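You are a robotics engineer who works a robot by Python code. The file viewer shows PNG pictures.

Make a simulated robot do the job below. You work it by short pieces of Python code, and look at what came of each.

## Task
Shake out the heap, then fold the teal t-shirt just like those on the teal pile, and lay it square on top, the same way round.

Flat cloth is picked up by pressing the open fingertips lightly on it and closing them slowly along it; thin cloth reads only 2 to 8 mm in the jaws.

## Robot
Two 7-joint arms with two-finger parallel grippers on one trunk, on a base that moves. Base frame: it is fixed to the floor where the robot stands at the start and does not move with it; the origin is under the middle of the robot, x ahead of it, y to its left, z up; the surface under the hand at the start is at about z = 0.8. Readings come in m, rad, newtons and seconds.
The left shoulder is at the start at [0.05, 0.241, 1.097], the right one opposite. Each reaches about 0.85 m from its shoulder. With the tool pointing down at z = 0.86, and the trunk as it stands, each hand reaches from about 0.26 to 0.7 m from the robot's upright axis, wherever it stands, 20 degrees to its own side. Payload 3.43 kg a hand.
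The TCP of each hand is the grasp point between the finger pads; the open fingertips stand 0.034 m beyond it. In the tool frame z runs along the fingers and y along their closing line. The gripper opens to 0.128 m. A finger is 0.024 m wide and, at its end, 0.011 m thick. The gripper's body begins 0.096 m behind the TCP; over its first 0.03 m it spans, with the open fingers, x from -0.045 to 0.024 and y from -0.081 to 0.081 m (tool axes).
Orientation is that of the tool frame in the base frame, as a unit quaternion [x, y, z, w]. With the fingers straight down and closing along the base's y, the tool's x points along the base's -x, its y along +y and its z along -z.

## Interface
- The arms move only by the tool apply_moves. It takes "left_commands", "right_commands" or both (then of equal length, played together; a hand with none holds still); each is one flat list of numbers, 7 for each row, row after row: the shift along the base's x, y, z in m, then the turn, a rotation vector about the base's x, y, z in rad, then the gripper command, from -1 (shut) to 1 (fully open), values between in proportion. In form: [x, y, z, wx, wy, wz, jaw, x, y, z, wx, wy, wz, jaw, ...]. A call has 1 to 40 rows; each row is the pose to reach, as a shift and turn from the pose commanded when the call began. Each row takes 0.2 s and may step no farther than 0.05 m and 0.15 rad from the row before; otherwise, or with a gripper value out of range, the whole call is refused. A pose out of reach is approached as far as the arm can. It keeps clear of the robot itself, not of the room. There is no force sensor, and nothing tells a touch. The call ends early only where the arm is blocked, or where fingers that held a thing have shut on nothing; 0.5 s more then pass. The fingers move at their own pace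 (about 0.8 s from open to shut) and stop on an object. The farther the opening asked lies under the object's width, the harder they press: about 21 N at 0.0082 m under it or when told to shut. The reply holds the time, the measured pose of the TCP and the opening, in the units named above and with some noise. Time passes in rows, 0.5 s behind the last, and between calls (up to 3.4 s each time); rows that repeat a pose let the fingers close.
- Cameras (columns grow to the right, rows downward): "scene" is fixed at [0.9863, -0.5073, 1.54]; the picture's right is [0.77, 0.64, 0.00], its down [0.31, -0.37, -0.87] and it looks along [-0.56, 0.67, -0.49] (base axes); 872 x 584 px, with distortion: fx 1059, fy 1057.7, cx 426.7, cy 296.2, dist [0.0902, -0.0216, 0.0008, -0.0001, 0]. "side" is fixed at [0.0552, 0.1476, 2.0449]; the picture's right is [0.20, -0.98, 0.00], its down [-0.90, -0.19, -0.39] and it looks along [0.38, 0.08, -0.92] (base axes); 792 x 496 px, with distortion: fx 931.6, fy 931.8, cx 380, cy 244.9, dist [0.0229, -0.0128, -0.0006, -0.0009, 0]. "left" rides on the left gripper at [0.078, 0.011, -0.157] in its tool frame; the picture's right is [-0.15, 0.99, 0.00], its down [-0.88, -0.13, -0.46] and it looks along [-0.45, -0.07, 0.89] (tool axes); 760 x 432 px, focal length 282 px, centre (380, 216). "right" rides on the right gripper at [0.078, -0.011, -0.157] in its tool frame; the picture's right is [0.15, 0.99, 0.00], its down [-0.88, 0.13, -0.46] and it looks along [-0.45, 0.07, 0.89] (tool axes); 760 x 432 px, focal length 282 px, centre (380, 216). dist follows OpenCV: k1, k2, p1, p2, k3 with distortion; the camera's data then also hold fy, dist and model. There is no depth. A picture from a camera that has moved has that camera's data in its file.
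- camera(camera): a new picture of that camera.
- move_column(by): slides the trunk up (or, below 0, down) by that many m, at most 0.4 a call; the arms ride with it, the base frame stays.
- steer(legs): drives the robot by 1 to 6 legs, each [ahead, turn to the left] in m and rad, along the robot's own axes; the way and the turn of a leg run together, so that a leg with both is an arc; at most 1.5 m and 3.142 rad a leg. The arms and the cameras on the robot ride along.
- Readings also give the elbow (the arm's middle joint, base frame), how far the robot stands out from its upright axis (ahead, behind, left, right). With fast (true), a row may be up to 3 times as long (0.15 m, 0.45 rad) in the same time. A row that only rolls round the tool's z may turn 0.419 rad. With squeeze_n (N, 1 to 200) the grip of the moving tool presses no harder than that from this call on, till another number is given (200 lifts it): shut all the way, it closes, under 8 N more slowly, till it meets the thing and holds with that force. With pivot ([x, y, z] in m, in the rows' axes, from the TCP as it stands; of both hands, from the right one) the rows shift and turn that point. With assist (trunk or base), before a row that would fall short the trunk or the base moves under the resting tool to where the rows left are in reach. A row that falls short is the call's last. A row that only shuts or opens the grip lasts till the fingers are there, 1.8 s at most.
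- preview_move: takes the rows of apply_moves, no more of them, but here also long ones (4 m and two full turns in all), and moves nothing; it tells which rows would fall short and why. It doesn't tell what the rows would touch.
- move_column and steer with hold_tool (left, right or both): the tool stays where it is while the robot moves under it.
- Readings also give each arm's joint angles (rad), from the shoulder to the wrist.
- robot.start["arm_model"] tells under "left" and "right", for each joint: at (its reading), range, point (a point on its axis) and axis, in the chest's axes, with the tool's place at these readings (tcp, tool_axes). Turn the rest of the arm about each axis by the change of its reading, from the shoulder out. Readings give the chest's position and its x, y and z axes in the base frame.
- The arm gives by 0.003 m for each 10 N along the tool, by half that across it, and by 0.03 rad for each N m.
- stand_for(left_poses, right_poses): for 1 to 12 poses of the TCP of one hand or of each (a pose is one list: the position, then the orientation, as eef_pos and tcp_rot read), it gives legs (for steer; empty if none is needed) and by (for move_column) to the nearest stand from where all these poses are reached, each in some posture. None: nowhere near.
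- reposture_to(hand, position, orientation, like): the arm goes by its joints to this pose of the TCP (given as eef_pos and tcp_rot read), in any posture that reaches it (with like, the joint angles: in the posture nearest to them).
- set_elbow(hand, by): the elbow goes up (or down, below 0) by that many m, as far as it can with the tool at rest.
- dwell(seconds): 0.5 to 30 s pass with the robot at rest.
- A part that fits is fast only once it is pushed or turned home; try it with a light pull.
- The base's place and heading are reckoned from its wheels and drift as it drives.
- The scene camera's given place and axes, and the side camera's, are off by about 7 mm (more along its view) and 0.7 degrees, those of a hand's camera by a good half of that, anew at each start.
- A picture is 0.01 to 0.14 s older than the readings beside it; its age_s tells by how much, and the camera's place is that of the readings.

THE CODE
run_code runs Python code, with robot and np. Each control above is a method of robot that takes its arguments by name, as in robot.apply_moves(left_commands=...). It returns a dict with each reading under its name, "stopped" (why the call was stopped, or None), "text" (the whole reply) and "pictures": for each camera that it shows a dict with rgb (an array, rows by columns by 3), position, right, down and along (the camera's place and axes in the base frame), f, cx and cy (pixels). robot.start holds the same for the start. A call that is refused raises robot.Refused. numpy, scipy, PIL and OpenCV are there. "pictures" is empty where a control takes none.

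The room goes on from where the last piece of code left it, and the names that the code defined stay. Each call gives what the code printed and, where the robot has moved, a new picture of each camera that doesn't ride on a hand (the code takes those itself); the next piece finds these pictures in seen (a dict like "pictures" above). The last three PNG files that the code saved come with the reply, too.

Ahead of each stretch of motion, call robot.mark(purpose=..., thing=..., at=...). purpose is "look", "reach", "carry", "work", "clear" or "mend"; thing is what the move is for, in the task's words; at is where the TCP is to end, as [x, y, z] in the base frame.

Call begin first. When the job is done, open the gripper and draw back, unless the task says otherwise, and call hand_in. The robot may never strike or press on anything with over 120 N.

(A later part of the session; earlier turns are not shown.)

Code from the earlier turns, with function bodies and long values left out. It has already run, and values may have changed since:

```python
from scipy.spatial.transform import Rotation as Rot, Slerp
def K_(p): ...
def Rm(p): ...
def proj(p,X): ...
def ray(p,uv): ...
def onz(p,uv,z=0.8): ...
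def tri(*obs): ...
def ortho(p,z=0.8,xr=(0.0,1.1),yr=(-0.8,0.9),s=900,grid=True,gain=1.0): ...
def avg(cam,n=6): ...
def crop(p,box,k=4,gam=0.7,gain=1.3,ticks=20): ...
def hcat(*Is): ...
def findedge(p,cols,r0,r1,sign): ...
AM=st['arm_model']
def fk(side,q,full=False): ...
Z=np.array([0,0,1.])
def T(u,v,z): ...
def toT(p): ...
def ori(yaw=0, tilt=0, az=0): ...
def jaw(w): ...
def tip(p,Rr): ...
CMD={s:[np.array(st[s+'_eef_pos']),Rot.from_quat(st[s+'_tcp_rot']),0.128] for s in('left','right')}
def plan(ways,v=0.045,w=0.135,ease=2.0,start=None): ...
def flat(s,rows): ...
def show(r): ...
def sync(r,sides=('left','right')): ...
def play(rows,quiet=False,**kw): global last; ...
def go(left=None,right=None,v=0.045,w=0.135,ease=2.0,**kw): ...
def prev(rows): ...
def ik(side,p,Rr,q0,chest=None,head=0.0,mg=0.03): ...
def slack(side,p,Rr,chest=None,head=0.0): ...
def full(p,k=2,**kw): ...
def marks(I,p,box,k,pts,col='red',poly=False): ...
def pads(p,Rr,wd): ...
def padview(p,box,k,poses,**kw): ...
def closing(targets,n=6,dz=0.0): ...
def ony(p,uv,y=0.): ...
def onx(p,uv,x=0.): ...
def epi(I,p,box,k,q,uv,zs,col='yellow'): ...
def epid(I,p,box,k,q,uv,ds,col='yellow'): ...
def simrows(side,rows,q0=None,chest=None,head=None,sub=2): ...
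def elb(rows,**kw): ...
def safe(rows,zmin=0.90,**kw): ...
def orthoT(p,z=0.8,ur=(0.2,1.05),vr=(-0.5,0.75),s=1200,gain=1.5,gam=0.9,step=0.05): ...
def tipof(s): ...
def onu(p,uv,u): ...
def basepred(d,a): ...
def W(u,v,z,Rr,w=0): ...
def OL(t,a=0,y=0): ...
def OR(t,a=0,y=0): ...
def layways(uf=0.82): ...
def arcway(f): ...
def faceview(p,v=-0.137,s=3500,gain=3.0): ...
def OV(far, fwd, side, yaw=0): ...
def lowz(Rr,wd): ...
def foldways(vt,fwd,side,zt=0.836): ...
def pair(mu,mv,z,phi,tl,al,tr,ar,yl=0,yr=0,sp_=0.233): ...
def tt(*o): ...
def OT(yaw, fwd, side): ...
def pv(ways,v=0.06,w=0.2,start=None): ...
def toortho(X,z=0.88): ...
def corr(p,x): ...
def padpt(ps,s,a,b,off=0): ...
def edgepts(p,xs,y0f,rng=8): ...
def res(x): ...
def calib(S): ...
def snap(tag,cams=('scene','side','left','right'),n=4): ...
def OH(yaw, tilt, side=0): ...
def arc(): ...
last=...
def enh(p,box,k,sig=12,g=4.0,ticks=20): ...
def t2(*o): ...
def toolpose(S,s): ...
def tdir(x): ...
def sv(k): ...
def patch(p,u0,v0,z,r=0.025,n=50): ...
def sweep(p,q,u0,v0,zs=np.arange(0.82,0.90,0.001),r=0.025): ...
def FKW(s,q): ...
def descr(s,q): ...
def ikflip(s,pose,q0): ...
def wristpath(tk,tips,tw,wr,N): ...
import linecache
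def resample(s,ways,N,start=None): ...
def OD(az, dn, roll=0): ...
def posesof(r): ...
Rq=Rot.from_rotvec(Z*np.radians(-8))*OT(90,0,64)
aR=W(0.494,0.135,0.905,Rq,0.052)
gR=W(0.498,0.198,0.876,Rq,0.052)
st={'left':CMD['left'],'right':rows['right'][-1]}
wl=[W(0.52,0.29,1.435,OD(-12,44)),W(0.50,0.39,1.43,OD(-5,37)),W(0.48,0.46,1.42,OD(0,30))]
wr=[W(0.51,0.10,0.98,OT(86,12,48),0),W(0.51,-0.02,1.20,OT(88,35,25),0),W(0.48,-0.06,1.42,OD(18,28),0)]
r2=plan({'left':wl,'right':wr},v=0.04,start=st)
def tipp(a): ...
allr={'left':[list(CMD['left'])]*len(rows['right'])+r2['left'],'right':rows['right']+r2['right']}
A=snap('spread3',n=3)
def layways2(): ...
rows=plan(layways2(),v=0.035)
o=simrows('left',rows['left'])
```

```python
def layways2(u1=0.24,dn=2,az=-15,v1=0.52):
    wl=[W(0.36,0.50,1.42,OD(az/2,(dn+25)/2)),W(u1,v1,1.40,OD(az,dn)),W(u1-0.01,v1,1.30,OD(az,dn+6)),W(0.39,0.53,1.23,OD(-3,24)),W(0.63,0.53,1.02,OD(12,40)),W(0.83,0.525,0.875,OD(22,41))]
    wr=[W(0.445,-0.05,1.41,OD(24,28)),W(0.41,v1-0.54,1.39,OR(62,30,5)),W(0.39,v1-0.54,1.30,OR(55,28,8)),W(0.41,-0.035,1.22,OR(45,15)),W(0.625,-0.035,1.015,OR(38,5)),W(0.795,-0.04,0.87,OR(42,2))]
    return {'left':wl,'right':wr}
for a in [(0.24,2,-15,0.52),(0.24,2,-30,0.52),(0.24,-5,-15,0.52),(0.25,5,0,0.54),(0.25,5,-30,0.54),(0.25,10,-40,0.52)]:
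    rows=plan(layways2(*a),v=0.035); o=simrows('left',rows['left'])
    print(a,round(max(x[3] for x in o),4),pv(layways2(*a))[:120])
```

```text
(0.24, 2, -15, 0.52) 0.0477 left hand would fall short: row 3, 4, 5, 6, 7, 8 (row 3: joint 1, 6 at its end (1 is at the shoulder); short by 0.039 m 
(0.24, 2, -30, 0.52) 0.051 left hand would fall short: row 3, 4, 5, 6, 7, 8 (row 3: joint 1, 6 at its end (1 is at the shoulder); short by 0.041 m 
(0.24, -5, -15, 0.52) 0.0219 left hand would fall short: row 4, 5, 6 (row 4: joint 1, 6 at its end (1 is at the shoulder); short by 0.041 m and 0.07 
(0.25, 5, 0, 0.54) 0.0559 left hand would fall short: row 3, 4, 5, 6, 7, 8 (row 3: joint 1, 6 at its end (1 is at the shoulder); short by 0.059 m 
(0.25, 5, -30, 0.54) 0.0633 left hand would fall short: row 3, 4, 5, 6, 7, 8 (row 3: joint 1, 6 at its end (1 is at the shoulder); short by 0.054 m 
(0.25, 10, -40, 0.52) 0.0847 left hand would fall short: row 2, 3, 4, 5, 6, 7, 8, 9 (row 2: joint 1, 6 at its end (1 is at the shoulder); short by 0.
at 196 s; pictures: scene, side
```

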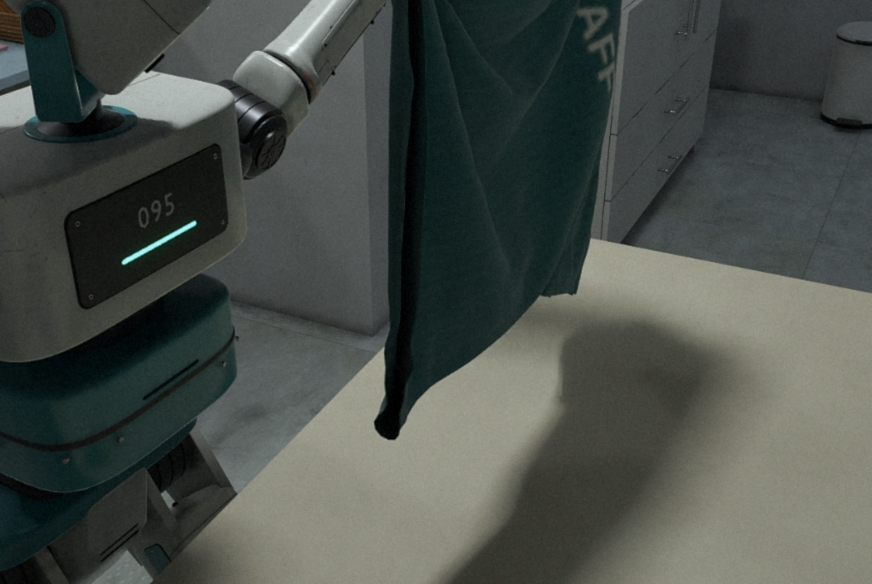

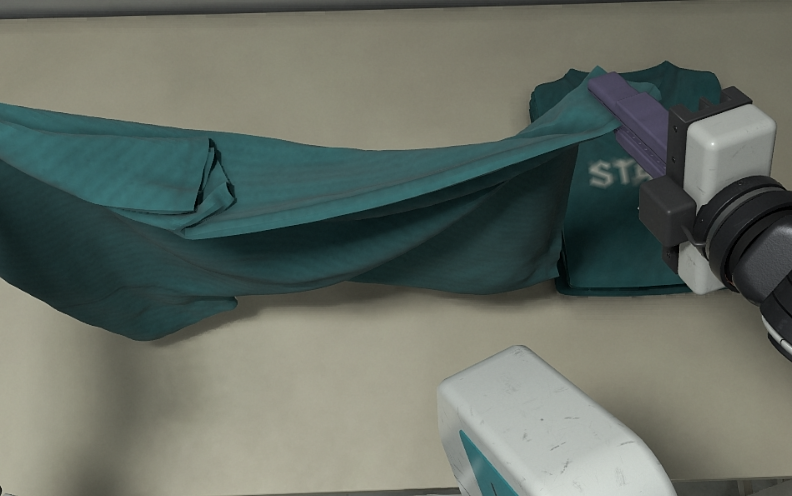

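```python
def swivels(s,pose,q0,n=60,step=0.06):
    Rh=Rot.from_euler('z',last['robot x, y, heading'][2]); ch=np.array(last['chest position'])
    pl=Rh.inv().apply(pose[0]-ch); Rl_=(Rh.inv()*pose[1]).as_matrix()
    def solve(q):
        for it in range(80):
            P,Tm,pts,axs=fk(s,q,True); e=np.r_[pl-P,0.3*Rot.from_matrix(Rl_@Tm.T).as_rotvec()]
            J=np.vstack([np.cross(axs,P-pts).T,0.3*axs.T])
            if np.linalg.norm(e)<2e-4: break
            dq=J.T@np.linalg.solve(J@J.T+1e-5*np.eye(6),e); q=q+dq*min(0.7,0.2/abs(dq).max())
        return q,J
    q1,J=solve(np.array(q0,float)); out=[]
    for sg in (1,-1):
        q=q1.copy(); nv=sg*np.linalg.svd(solve(q)[1])[2][-1]; l=[]
        for i in range(n):
            q,J=solve(q+step*nv); v_=np.linalg.svd(J)[2][-1]; nv=v_*np.sign(v_@nv); l.append(q.copy())
        out=l[::-1]+[q1] if sg==1 else out+l
    rg=np.array(AM[s]['range']); return [(q,bool(((q>rg[:,0]+0.02)&(q<rg[:,1]-0.02)).all())) for q in out]
ql=np.array(last['left_joint angles'])
for pose in (W(0.48,0.46,1.42,OD(0,30)),W(0.36,0.50,1.42,OD(-8,8)),W(0.24,0.52,1.40,OD(-15,5)),W(0.24,0.52,1.40,OD(-15,12))):
    sw=[q for q,ok in swivels('left',pose,ql) if ok]; print(len(sw))
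    for q in sw[::max(1,len(sw)//5)]+sw[-1:]: print('  ',np.round(q,2),toT(FKW('left',q)[3]))
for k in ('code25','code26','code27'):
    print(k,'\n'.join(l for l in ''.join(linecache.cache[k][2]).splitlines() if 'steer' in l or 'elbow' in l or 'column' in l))
```

```text
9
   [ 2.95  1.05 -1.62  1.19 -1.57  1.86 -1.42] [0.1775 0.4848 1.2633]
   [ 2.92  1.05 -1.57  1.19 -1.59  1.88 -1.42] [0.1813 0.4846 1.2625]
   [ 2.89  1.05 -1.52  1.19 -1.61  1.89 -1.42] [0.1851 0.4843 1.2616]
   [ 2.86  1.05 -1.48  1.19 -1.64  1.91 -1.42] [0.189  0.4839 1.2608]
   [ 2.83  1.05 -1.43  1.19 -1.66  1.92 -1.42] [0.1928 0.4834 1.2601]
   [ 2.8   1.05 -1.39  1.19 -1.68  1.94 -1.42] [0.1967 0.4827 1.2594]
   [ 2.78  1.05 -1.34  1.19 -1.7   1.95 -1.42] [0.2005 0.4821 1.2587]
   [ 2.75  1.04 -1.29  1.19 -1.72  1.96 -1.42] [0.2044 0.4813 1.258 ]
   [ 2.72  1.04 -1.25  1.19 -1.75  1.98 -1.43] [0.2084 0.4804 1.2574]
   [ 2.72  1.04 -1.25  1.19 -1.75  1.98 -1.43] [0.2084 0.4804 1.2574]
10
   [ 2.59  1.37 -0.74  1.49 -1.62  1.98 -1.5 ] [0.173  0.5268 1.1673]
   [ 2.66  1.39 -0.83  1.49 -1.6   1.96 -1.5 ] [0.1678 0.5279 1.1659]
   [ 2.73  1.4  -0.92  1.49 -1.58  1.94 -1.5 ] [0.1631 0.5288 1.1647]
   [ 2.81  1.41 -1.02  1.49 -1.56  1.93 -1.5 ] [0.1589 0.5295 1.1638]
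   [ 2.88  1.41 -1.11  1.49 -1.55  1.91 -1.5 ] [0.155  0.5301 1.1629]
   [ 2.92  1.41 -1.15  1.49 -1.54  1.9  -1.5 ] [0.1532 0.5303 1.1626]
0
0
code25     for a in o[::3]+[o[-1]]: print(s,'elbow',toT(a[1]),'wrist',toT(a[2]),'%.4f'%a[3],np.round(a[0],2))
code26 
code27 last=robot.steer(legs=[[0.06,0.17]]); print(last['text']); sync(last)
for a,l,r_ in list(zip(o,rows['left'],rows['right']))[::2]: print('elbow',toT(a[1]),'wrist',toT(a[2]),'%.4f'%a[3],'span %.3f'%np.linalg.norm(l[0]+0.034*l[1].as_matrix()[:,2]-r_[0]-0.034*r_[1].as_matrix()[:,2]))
at 196 s; pictures: none, as the robot has not moved
```

```python
for pose in (W(0.42,0.48,1.42,OD(-5,5)),W(0.36,0.50,1.42,OD(-8,8)),W(0.24,0.52,1.40,OD(-15,12)),W(0.24,0.52,1.40,OD(10,12))):
    sw=swivels('left',pose,ql,n=90,step=0.1); print(len(sw))
    print(''.join('#' if ok else '.' for q,ok in sw))
    sw=[q for q,ok in sw if ok]
    for q in sw[::max(1,len(sw)//6)]+sw[-1:]: print('  ',np.round(q,2),toT(FKW('left',q)[3]))
```

```text
181
.........................................................................................##################..........................................................................
   [ 2.89  1.48 -1.32  1.65 -1.56  1.66 -1.4 ] [0.1541 0.5337 1.1444]
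   [ 2.69  1.47 -1.1   1.65 -1.58  1.68 -1.4 ] [0.1602 0.533  1.1444]
   [ 2.49  1.46 -0.88  1.65 -1.61  1.7  -1.4 ] [0.1676 0.5321 1.1446]
   [ 2.3   1.43 -0.66  1.65 -1.64  1.74 -1.41] [0.1777 0.5304 1.1451]
   [ 2.13  1.38 -0.43  1.65 -1.69  1.8  -1.41] [0.1934 0.527  1.1467]
   [ 2.    1.29 -0.22  1.65 -1.78  1.89 -1.43] [0.2191 0.5193 1.1508]
   [ 1.95  1.21 -0.09  1.65 -1.87  1.98 -1.45] [0.2414 0.5099 1.1565]
181
....................................................................................######...........................................................................................
   [ 2.59  1.37 -0.74  1.49 -1.62  1.98 -1.5 ] [0.173  0.5268 1.1673]
   [ 2.65  1.38 -0.82  1.49 -1.6   1.96 -1.5 ] [0.1686 0.5277 1.1661]
   [ 2.71  1.39 -0.89  1.49 -1.59  1.95 -1.5 ] [0.1646 0.5285 1.1651]
   [ 2.77  1.4  -0.97  1.49 -1.57  1.93 -1.5 ] [0.161  0.5291 1.1643]
   [ 2.83  1.41 -1.05  1.49 -1.56  1.92 -1.5 ] [0.1576 0.5297 1.1635]
   [ 2.9   1.41 -1.12  1.49 -1.55  1.91 -1.5 ] [0.1544 0.5302 1.1629]
   [ 2.9   1.41 -1.12  1.49 -1.55  1.91 -1.5 ] [0.1544 0.5302 1.1629]
181
.....................................................................................................................................................................................
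181
.....................................................................................................................................................................................
at 196 s; pictures: none, as the robot has not moved
```

```python
def layways2(u1=0.24,dn=2,az=-15,v1=0.52,z1=1.40):
    wl=[W(0.38,0.49,1.42,OD(az/2,dn+8)),W(u1,v1,z1,OD(az,dn)),W(u1-0.01,v1,1.30,OD(az,dn+14)),W(0.39,0.53,1.23,OD(az/3,22)),W(0.63,0.53,1.02,OD(12,40)),W(0.83,0.525,0.875,OD(22,41))]
    wr=[W(0.445,-0.05,1.41,OD(24,28)),W(0.41,v1-0.54,1.39,OR(62,30,5)),W(0.39,v1-0.54,1.30,OR(55,28,8)),W(0.41,-0.035,1.22,OR(45,15)),W(0.625,-0.035,1.015,OR(38,5)),W(0.795,-0.04,0.87,OR(42,2))]
    return {'left':wl,'right':wr}
for dn in (-5,-12,-20):
  for az in (-15,5,20):
    a=(0.24,dn,az,0.52)
    rows=plan(layways2(*a),v=0.035); o=simrows('left',rows['left'])
    print(a,round(max(x[3] for x in o),4),round(min(x[1][2] for x in o),3),np.round(o[-1][0],2),pv(layways2(*a))[:100])
```

```text
(0.24, -5, -15, 0.52) 0.0417 1.038 [ 1.52  0.93 -1.65  0.94 -2.05  0.73 -0.85] left hand would fall short: row 5, 6, 7, 8 (row 5: joint 1, 6 at its end (1 is at the shoulder); sho
(0.24, -5, 5, 0.52) 0.0441 1.034 [ 1.55  0.93 -1.7   0.94 -2.03  0.71 -0.84] left hand would fall short: row 5, 6, 7, 8 (row 5: joint 1, 6 at its end (1 is at the shoulder); sho
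(0.24, -5, 20, 0.52) 0.0428 1.039 [ 1.53  0.93 -1.67  0.94 -2.04  0.72 -0.85] left hand would fall short: row 5, 6, 7, 8, 9 (row 5: joint 1, 6 at its end (1 is at the shoulder); 
(0.24, -12, -15, 0.52) 0.0042 1.024 [ 1.6   0.92 -1.81  0.94 -1.98  0.68 -0.82] every row is in reach
(0.24, -12, 5, 0.52) 0.0085 1.021 [ 1.61  0.92 -1.82  0.94 -1.97  0.68 -0.82] every row is in reach
(0.24, -12, 20, 0.52) 0.0177 1.025 [ 1.58  0.93 -1.77  0.94 -2.    0.69 -0.83] every row is in reach
(0.24, -20, -15, 0.52) 0.0003 1.009 [ 1.7   0.9  -2.01  0.94 -1.88  0.62 -0.78] every row is in reach
(0.24, -20, 5, 0.52) 0.0003 1.007 [ 1.7   0.9  -2.02  0.94 -1.88  0.62 -0.78] every row is in reach
(0.24, -20, 20, 0.52) 0.0003 1.009 [ 1.67  0.91 -1.96  0.94 -1.91  0.64 -0.79] every row is in reach
at 196 s; pictures: scene, side
```

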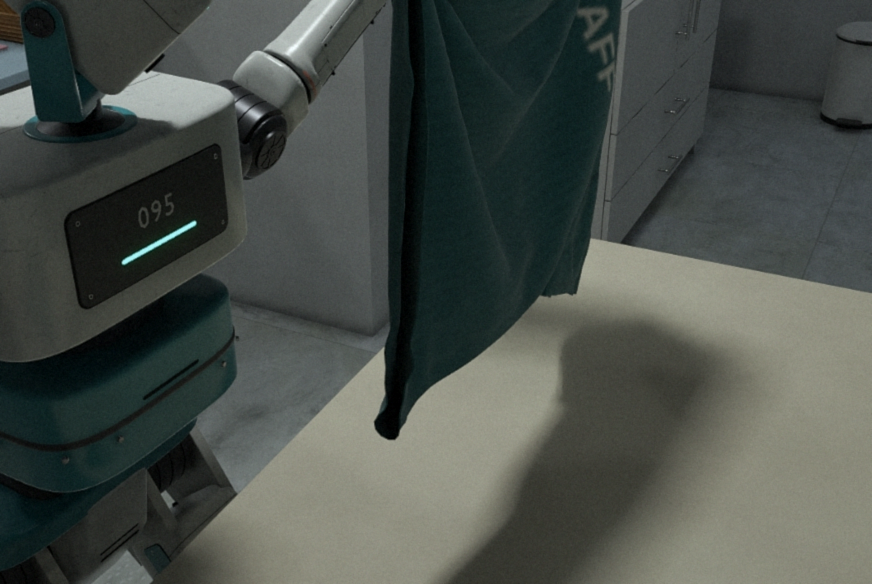

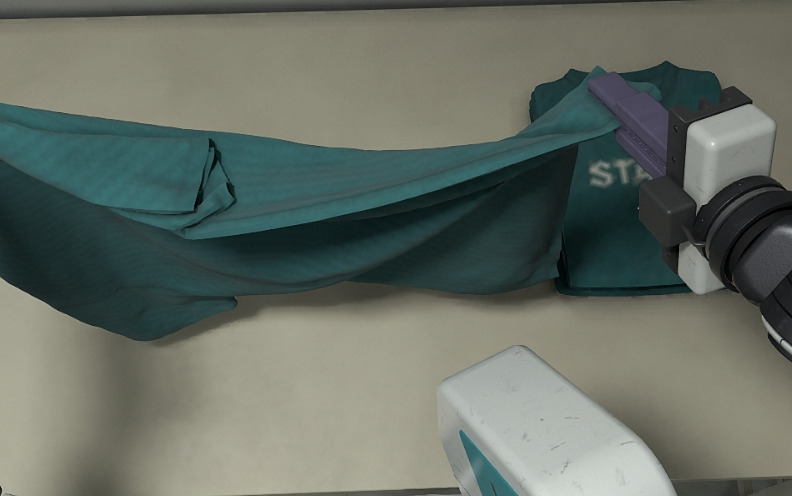

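```python
ways=layways2(0.225,-19,-12,0.515,1.415)
rows=plan(ways,v=0.035)
print([round(float(np.linalg.norm(tipp(a)-tipp(b))),3) for a,b in zip(rows['left'],rows['right'])])
print(safe(rows))
r1=plan({s:x[:3] for s,x in ways.items()},v=0.035)
if safe(r1):
    robot.mark(purpose='carry',thing='teal t-shirt',at=list(map(float,ways['left'][-1][0])))
    play(r1); A=snap('lay2a',n=2)
    full(A['left'],2,gain=1.5).save('b.png'); full(A['right'],2,gain=1.5).save('c.png')
```

```text
[0.522, 0.526, 0.53, 0.534, 0.539, 0.544, 0.55, 0.556, 0.563, 0.569, 0.571, 0.569, 0.568, 0.568, 0.566, 0.564, 0.562, 0.562, 0.564, 0.566, 0.568, 0.568, 0.568, 0.568, 0.567, 0.566, 0.566, 0.565, 0.565, 0.565, 0.565, 0.565, 0.565, 0.565, 0.565, 0.566, 0.566]
left elbow zmin 1.010 wrist zmin 1.052 elbow end [0.228 0.517 1.107] err 0.0003 q [ 1.66  0.92 -1.92  0.94 -1.93  0.65 -0.8 ]
right elbow zmin 1.091 wrist zmin 1.071 elbow end [ 0.452 -0.155  1.091] err 0.0003 q [ 1.56  0.01 -1.65  0.93  1.   -1.04 -0.53]
37 rows: every row is in reach
True
left elbow zmin 1.016 wrist zmin 1.277 elbow end [-0.034  0.534  1.016] err 0.0003 q [ 2.74  1.92 -0.66  1.74 -1.17  1.98 -1.55]
right elbow zmin 1.304 wrist zmin 1.455 elbow end [ 0.371 -0.29   1.304] err 0.0003 q [ 2.31  0.39 -0.87  1.87  1.69 -1.77 -0.08]
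15 rows: every row is in reach
t=199.6 stopped=None
 left: [0.0513, 0.5505, 1.2971] T[0.1813 0.5223 1.2971] err [-0.0006  0.0001  0.0001] 0.003 w=0.003 q=[2.398, 2.135, -0.579, 1.735, -0.984, 1.744, -1.688]
 right: [0.3635, 0.0499, 1.3197] T[ 0.3649 -0.0384  1.3197] err [-0.0004 -0.0004  0.0002] 0.005 w=0.0027 q=[2.361, 0.424, -0.935, 1.881, 1.726, -1.717, -0.086]
 chest [0.0591, 0.0052, 1.0969] base [0.0563, 0.0037, 0.171]
at 200 s; pictures: scene, side, b.png, c.png
```

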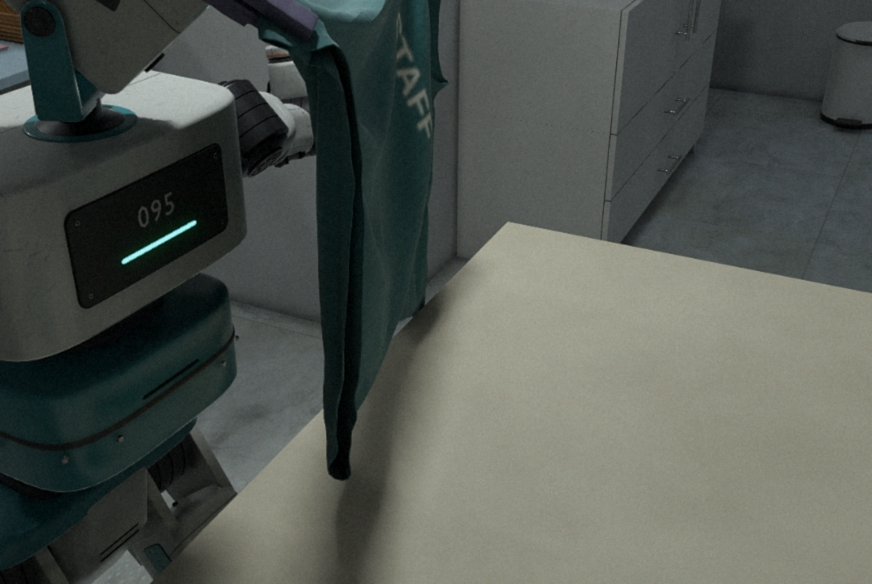

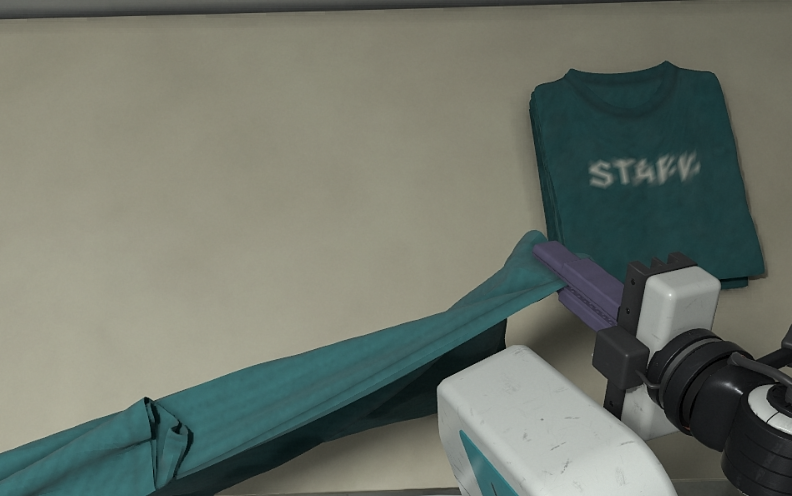

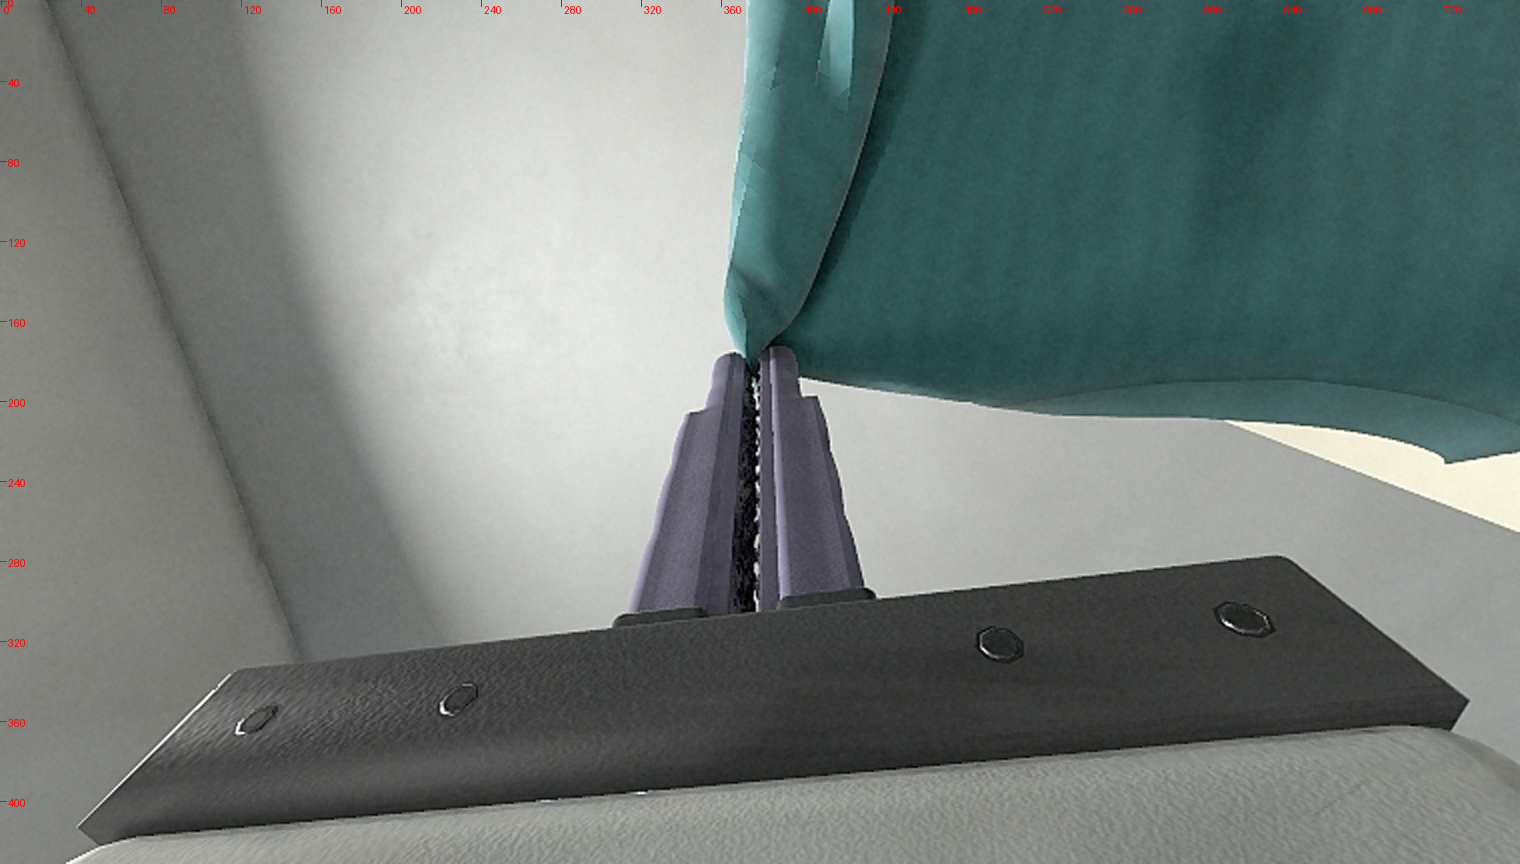

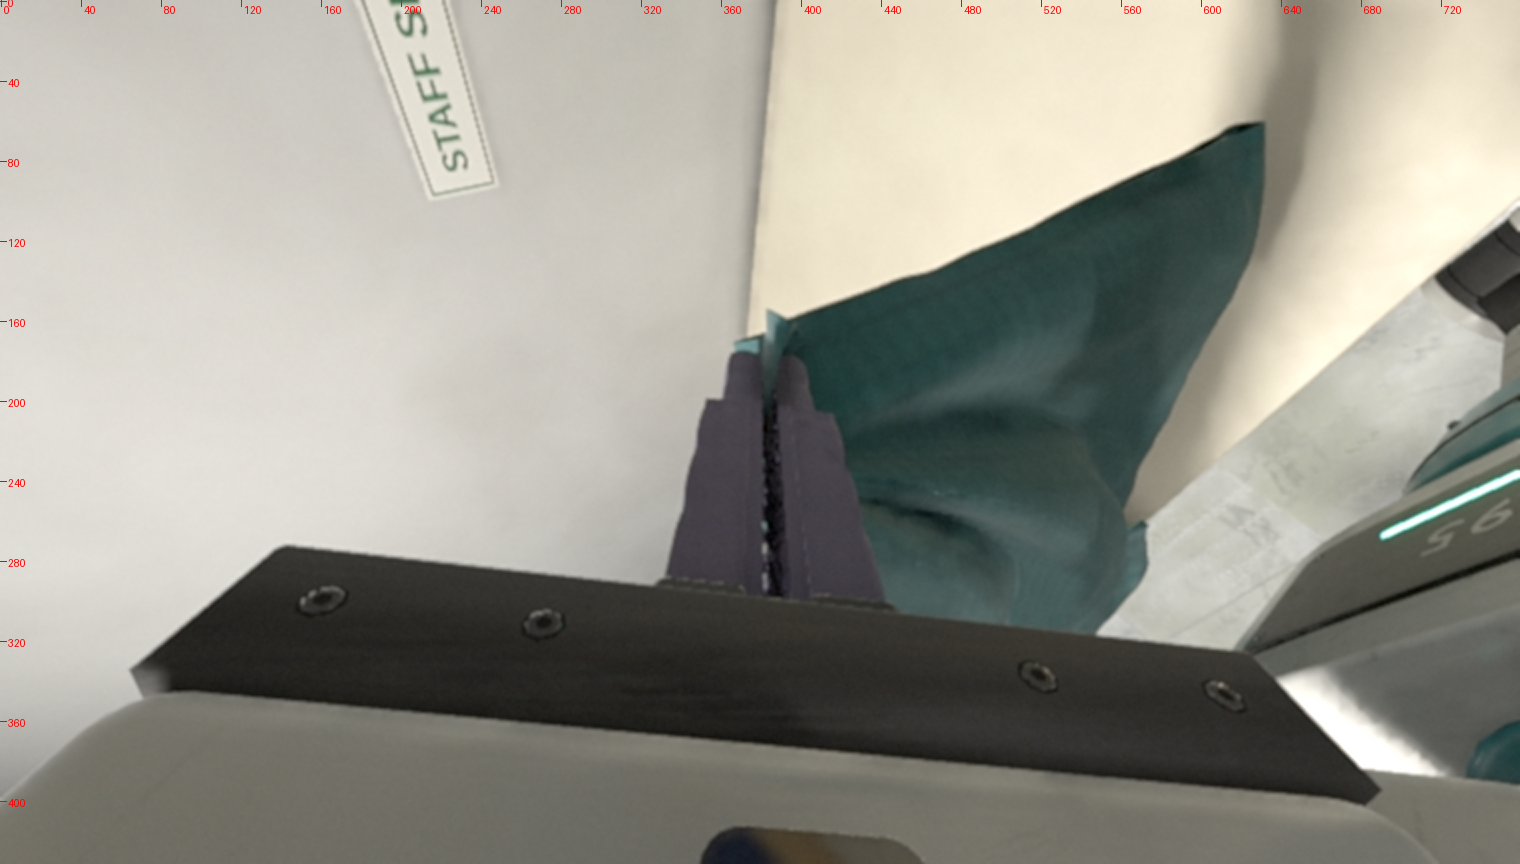

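```python
wl=ways['left'][3:]
wr=[W(0.41,-0.042,1.22,OR(45,15)),W(0.625,-0.043,1.015,OR(38,5)),W(0.795,-0.048,0.87,OR(42,2))]
rows=plan({'left':wl,'right':wr},v=0.035)
print([round(float(np.linalg.norm(tipp(a)-tipp(b))),3) for a,b in zip(rows['left'],rows['right'])])
if safe(rows):
    play(rows); A=snap('laid2',n=5)
    orthoT(A['side'],0.805,(0.22,1.0),(-0.25,0.75),1400,gain=1.7,step=0.05).save('a.png')
    full(A['left'],2,gain=1.5).save('b.png'); full(A['right'],2,gain=1.5).save('c.png')
```

```text
[0.566, 0.565, 0.565, 0.567, 0.569, 0.573, 0.575, 0.576, 0.577, 0.576, 0.576, 0.575, 0.574, 0.573, 0.573, 0.573, 0.573, 0.573, 0.573, 0.573, 0.573, 0.574, 0.574]
left elbow zmin 0.996 wrist zmin 1.052 elbow end [0.224 0.519 1.084] err 0.0003 q [ 1.51  0.93 -1.63  0.94 -2.06  0.73 -0.85]
right elbow zmin 1.097 wrist zmin 1.071 elbow end [ 0.454 -0.162  1.097] err 0.0003 q [ 1.58  0.03 -1.69  0.96  1.04 -1.02 -0.52]
23 rows: every row is in reach
t=205.9 stopped=None
 left: [0.659, 0.6926, 0.898] T[0.8054 0.5151 0.898 ] err [-0.0008 -0.0005  0.0007] 0.003 w=0.003 q=[1.501, 0.935, -1.609, 0.941, -2.068, 0.74, -0.86]
 right: [0.7606, 0.1368, 0.8958] T[ 0.7713 -0.0489  0.8958] err [-0.001  -0.0003  0.0005] 0.005 w=0.0027 q=[1.581, 0.037, -1.696, 0.965, 1.042, -1.012, -0.517]
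 chest [0.059, 0.0051, 1.0974] base [0.0563, 0.0037, 0.171]
at 207 s; pictures: scene, side, a.png, b.png, c.png
```

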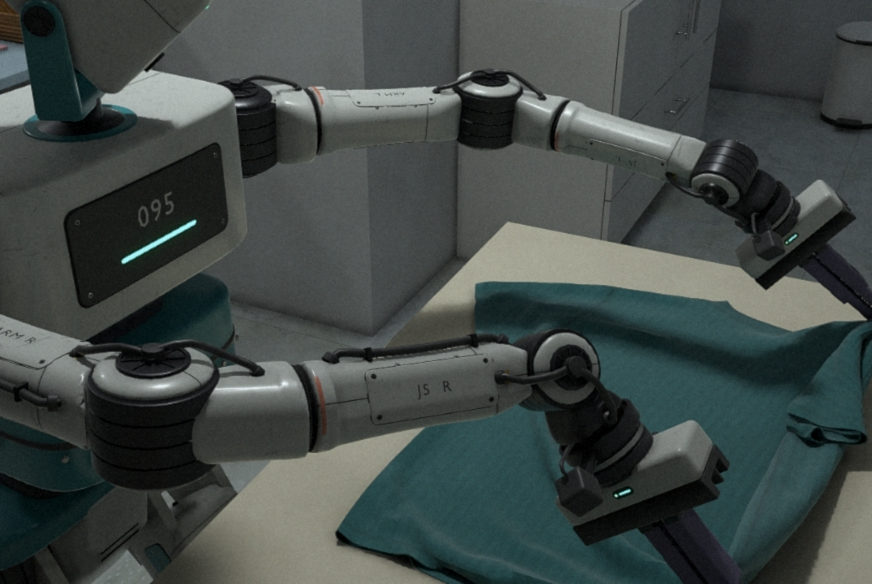

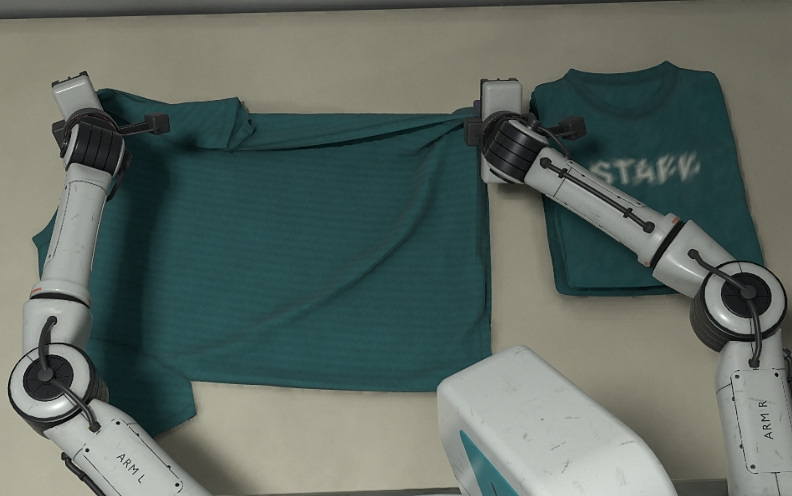

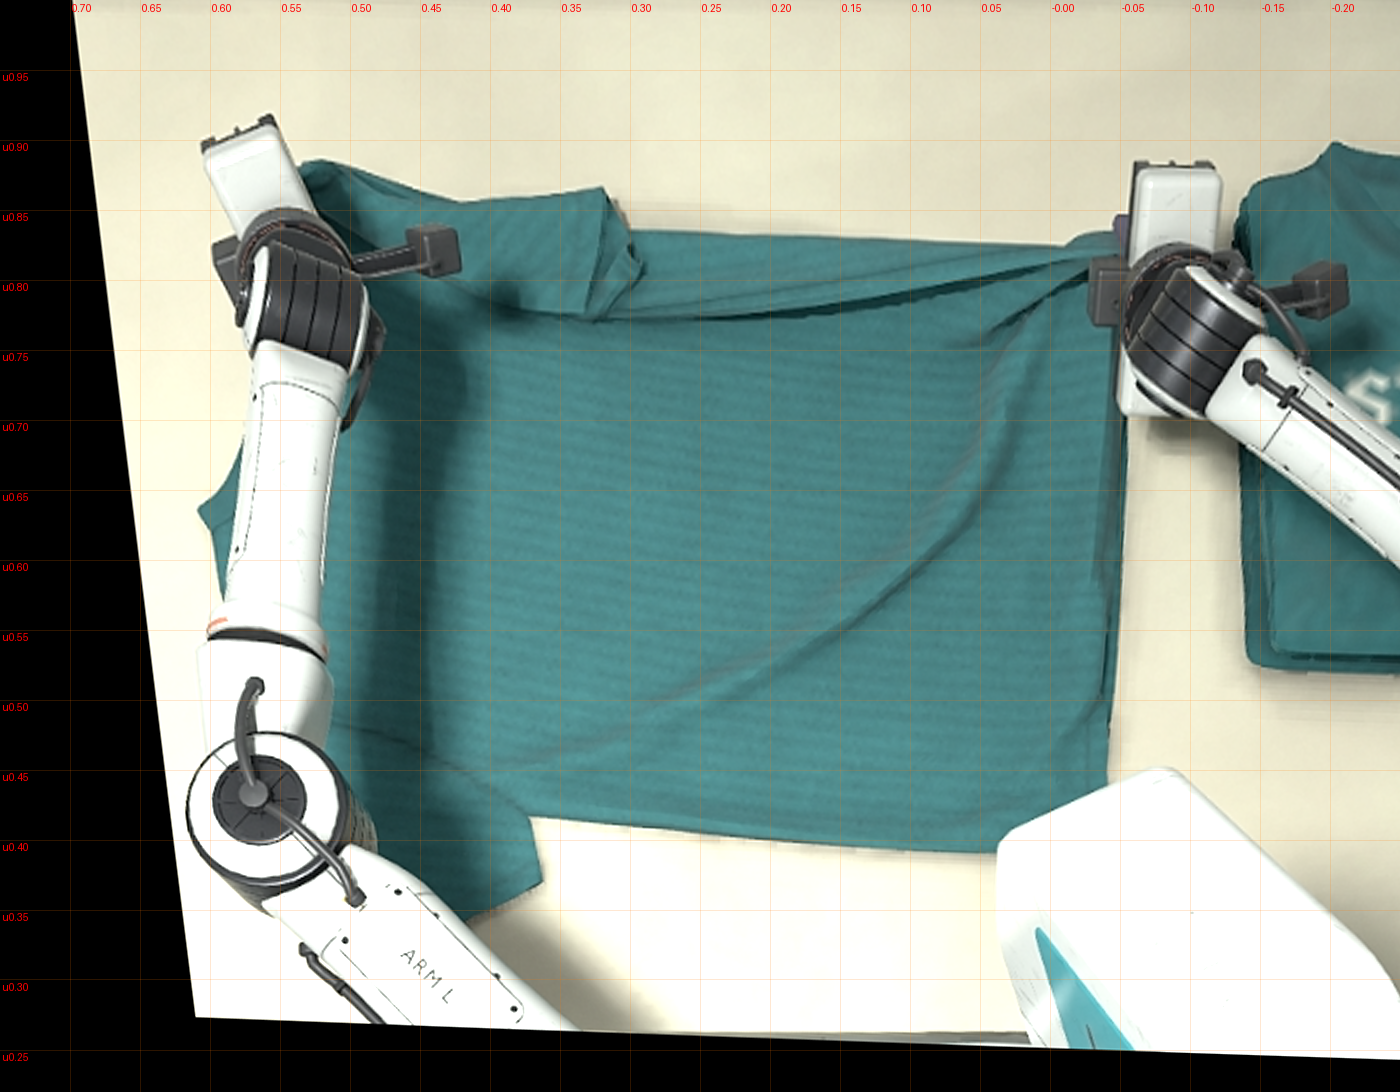

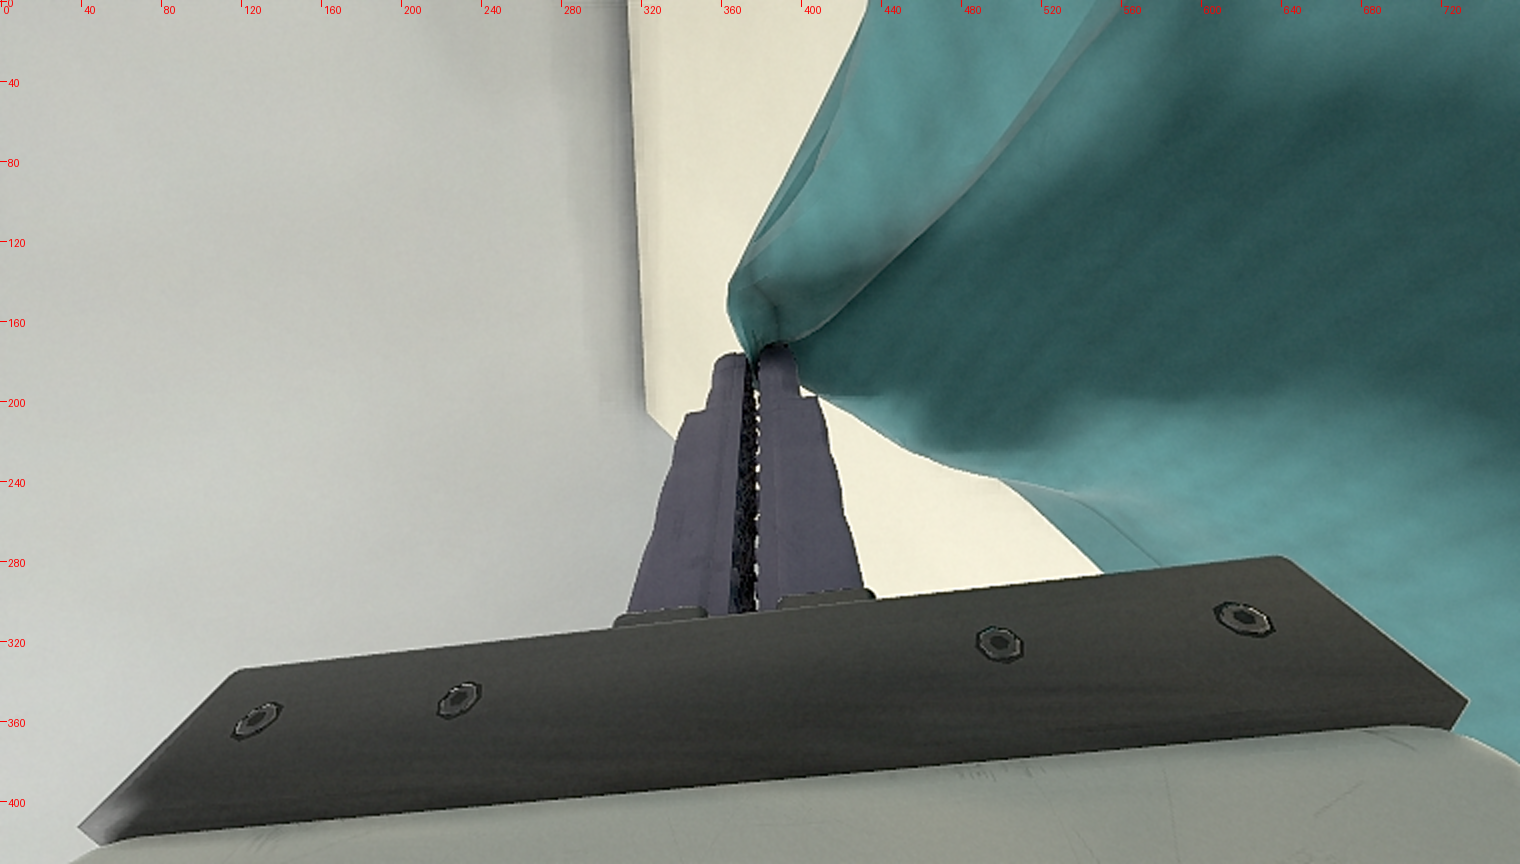

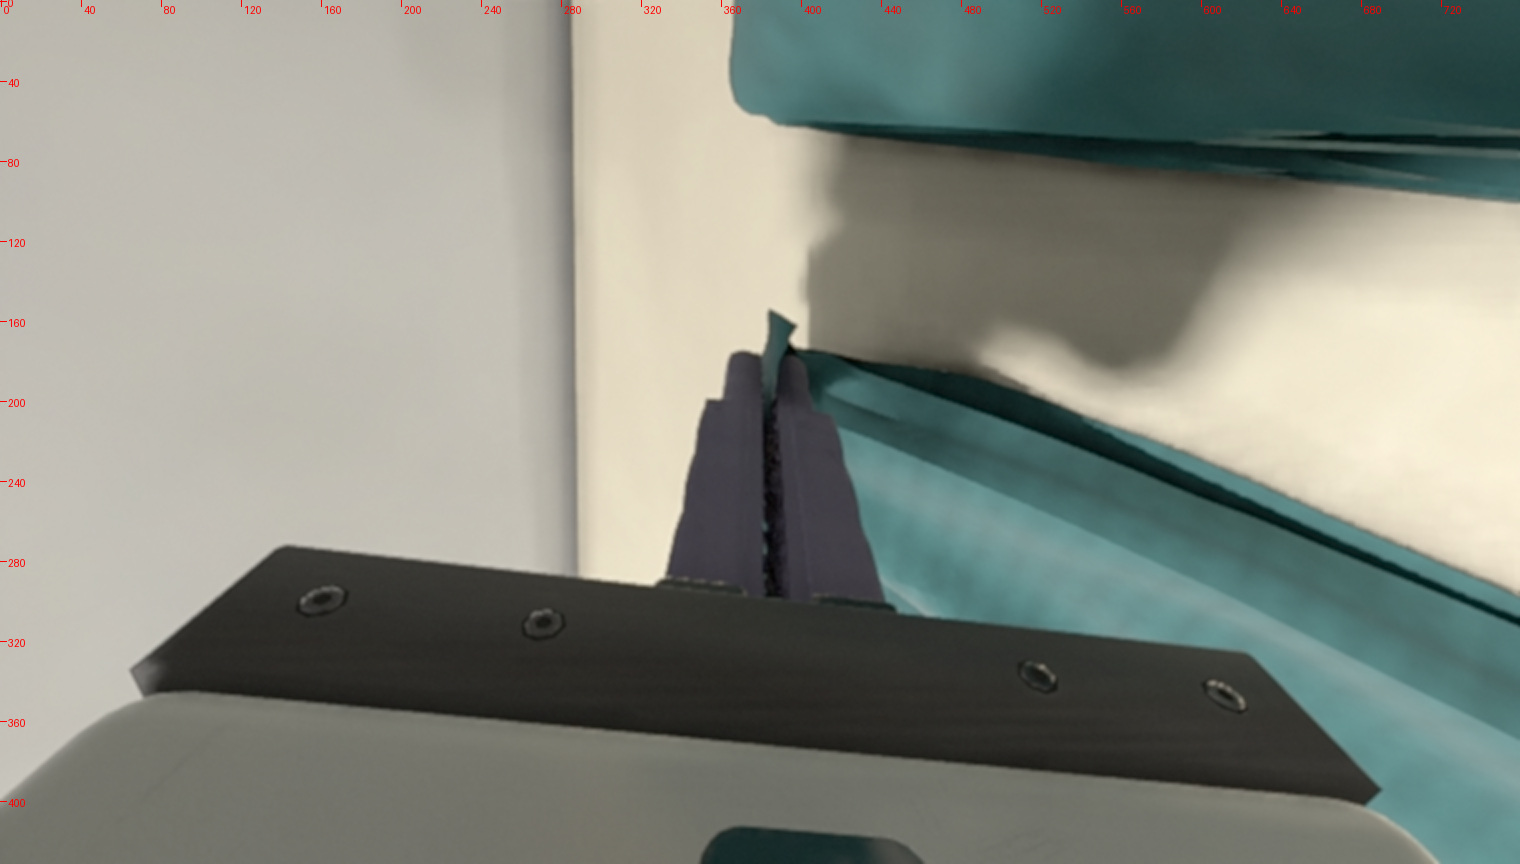

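```python
rows=plan({'left':[W(0.835,0.533,0.848,OD(22,40))],'right':[W(0.826,-0.05,0.845,OR(46,0))]},v=0.012,ease=1)
if safe(rows):
    play(rows); A=snap('laid3',n=5)
    orthoT(A['side'],0.805,(0.22,1.0),(-0.25,0.75),1400,gain=1.7,step=0.05).save('a.png')
    crop(A['scene'],(320,230,872,584),2,gain=2.5).save('b.png'); full(A['left'],2,gain=1.5).save('c.png')
```

```text
left elbow zmin 1.070 wrist zmin 1.022 elbow end [0.23  0.514 1.07 ] err 0.0003 q [ 1.44  0.9  -1.61  0.86 -2.07  0.65 -0.86]
right elbow zmin 1.077 wrist zmin 1.033 elbow end [ 0.446 -0.135  1.077] err 0.0002 q [ 1.51 -0.06 -1.74  0.77  0.97 -0.89 -0.53]
4 rows: every row is in reach
t=208.2 stopped=None
 left: [0.6616, 0.7018, 0.8706] T[0.8101 0.5234 0.8706] err [-0.0008  0.      0.0007] 0.005 w=0.003 q=[1.44, 0.908, -1.611, 0.869, -2.073, 0.651, -0.86]
 right: [0.7891, 0.1421, 0.8694] T[ 0.8002 -0.0505  0.8694] err [-0.0012 -0.0008  0.0008] 0.005 w=0.0027 q=[1.513, -0.049, -1.728, 0.78, 0.96, -0.901, -0.529]
 chest [0.059, 0.005, 1.0974] base [0.0563, 0.0037, 0.171]
at 208 s; pictures: scene, side, a.png, b.png, c.png
```

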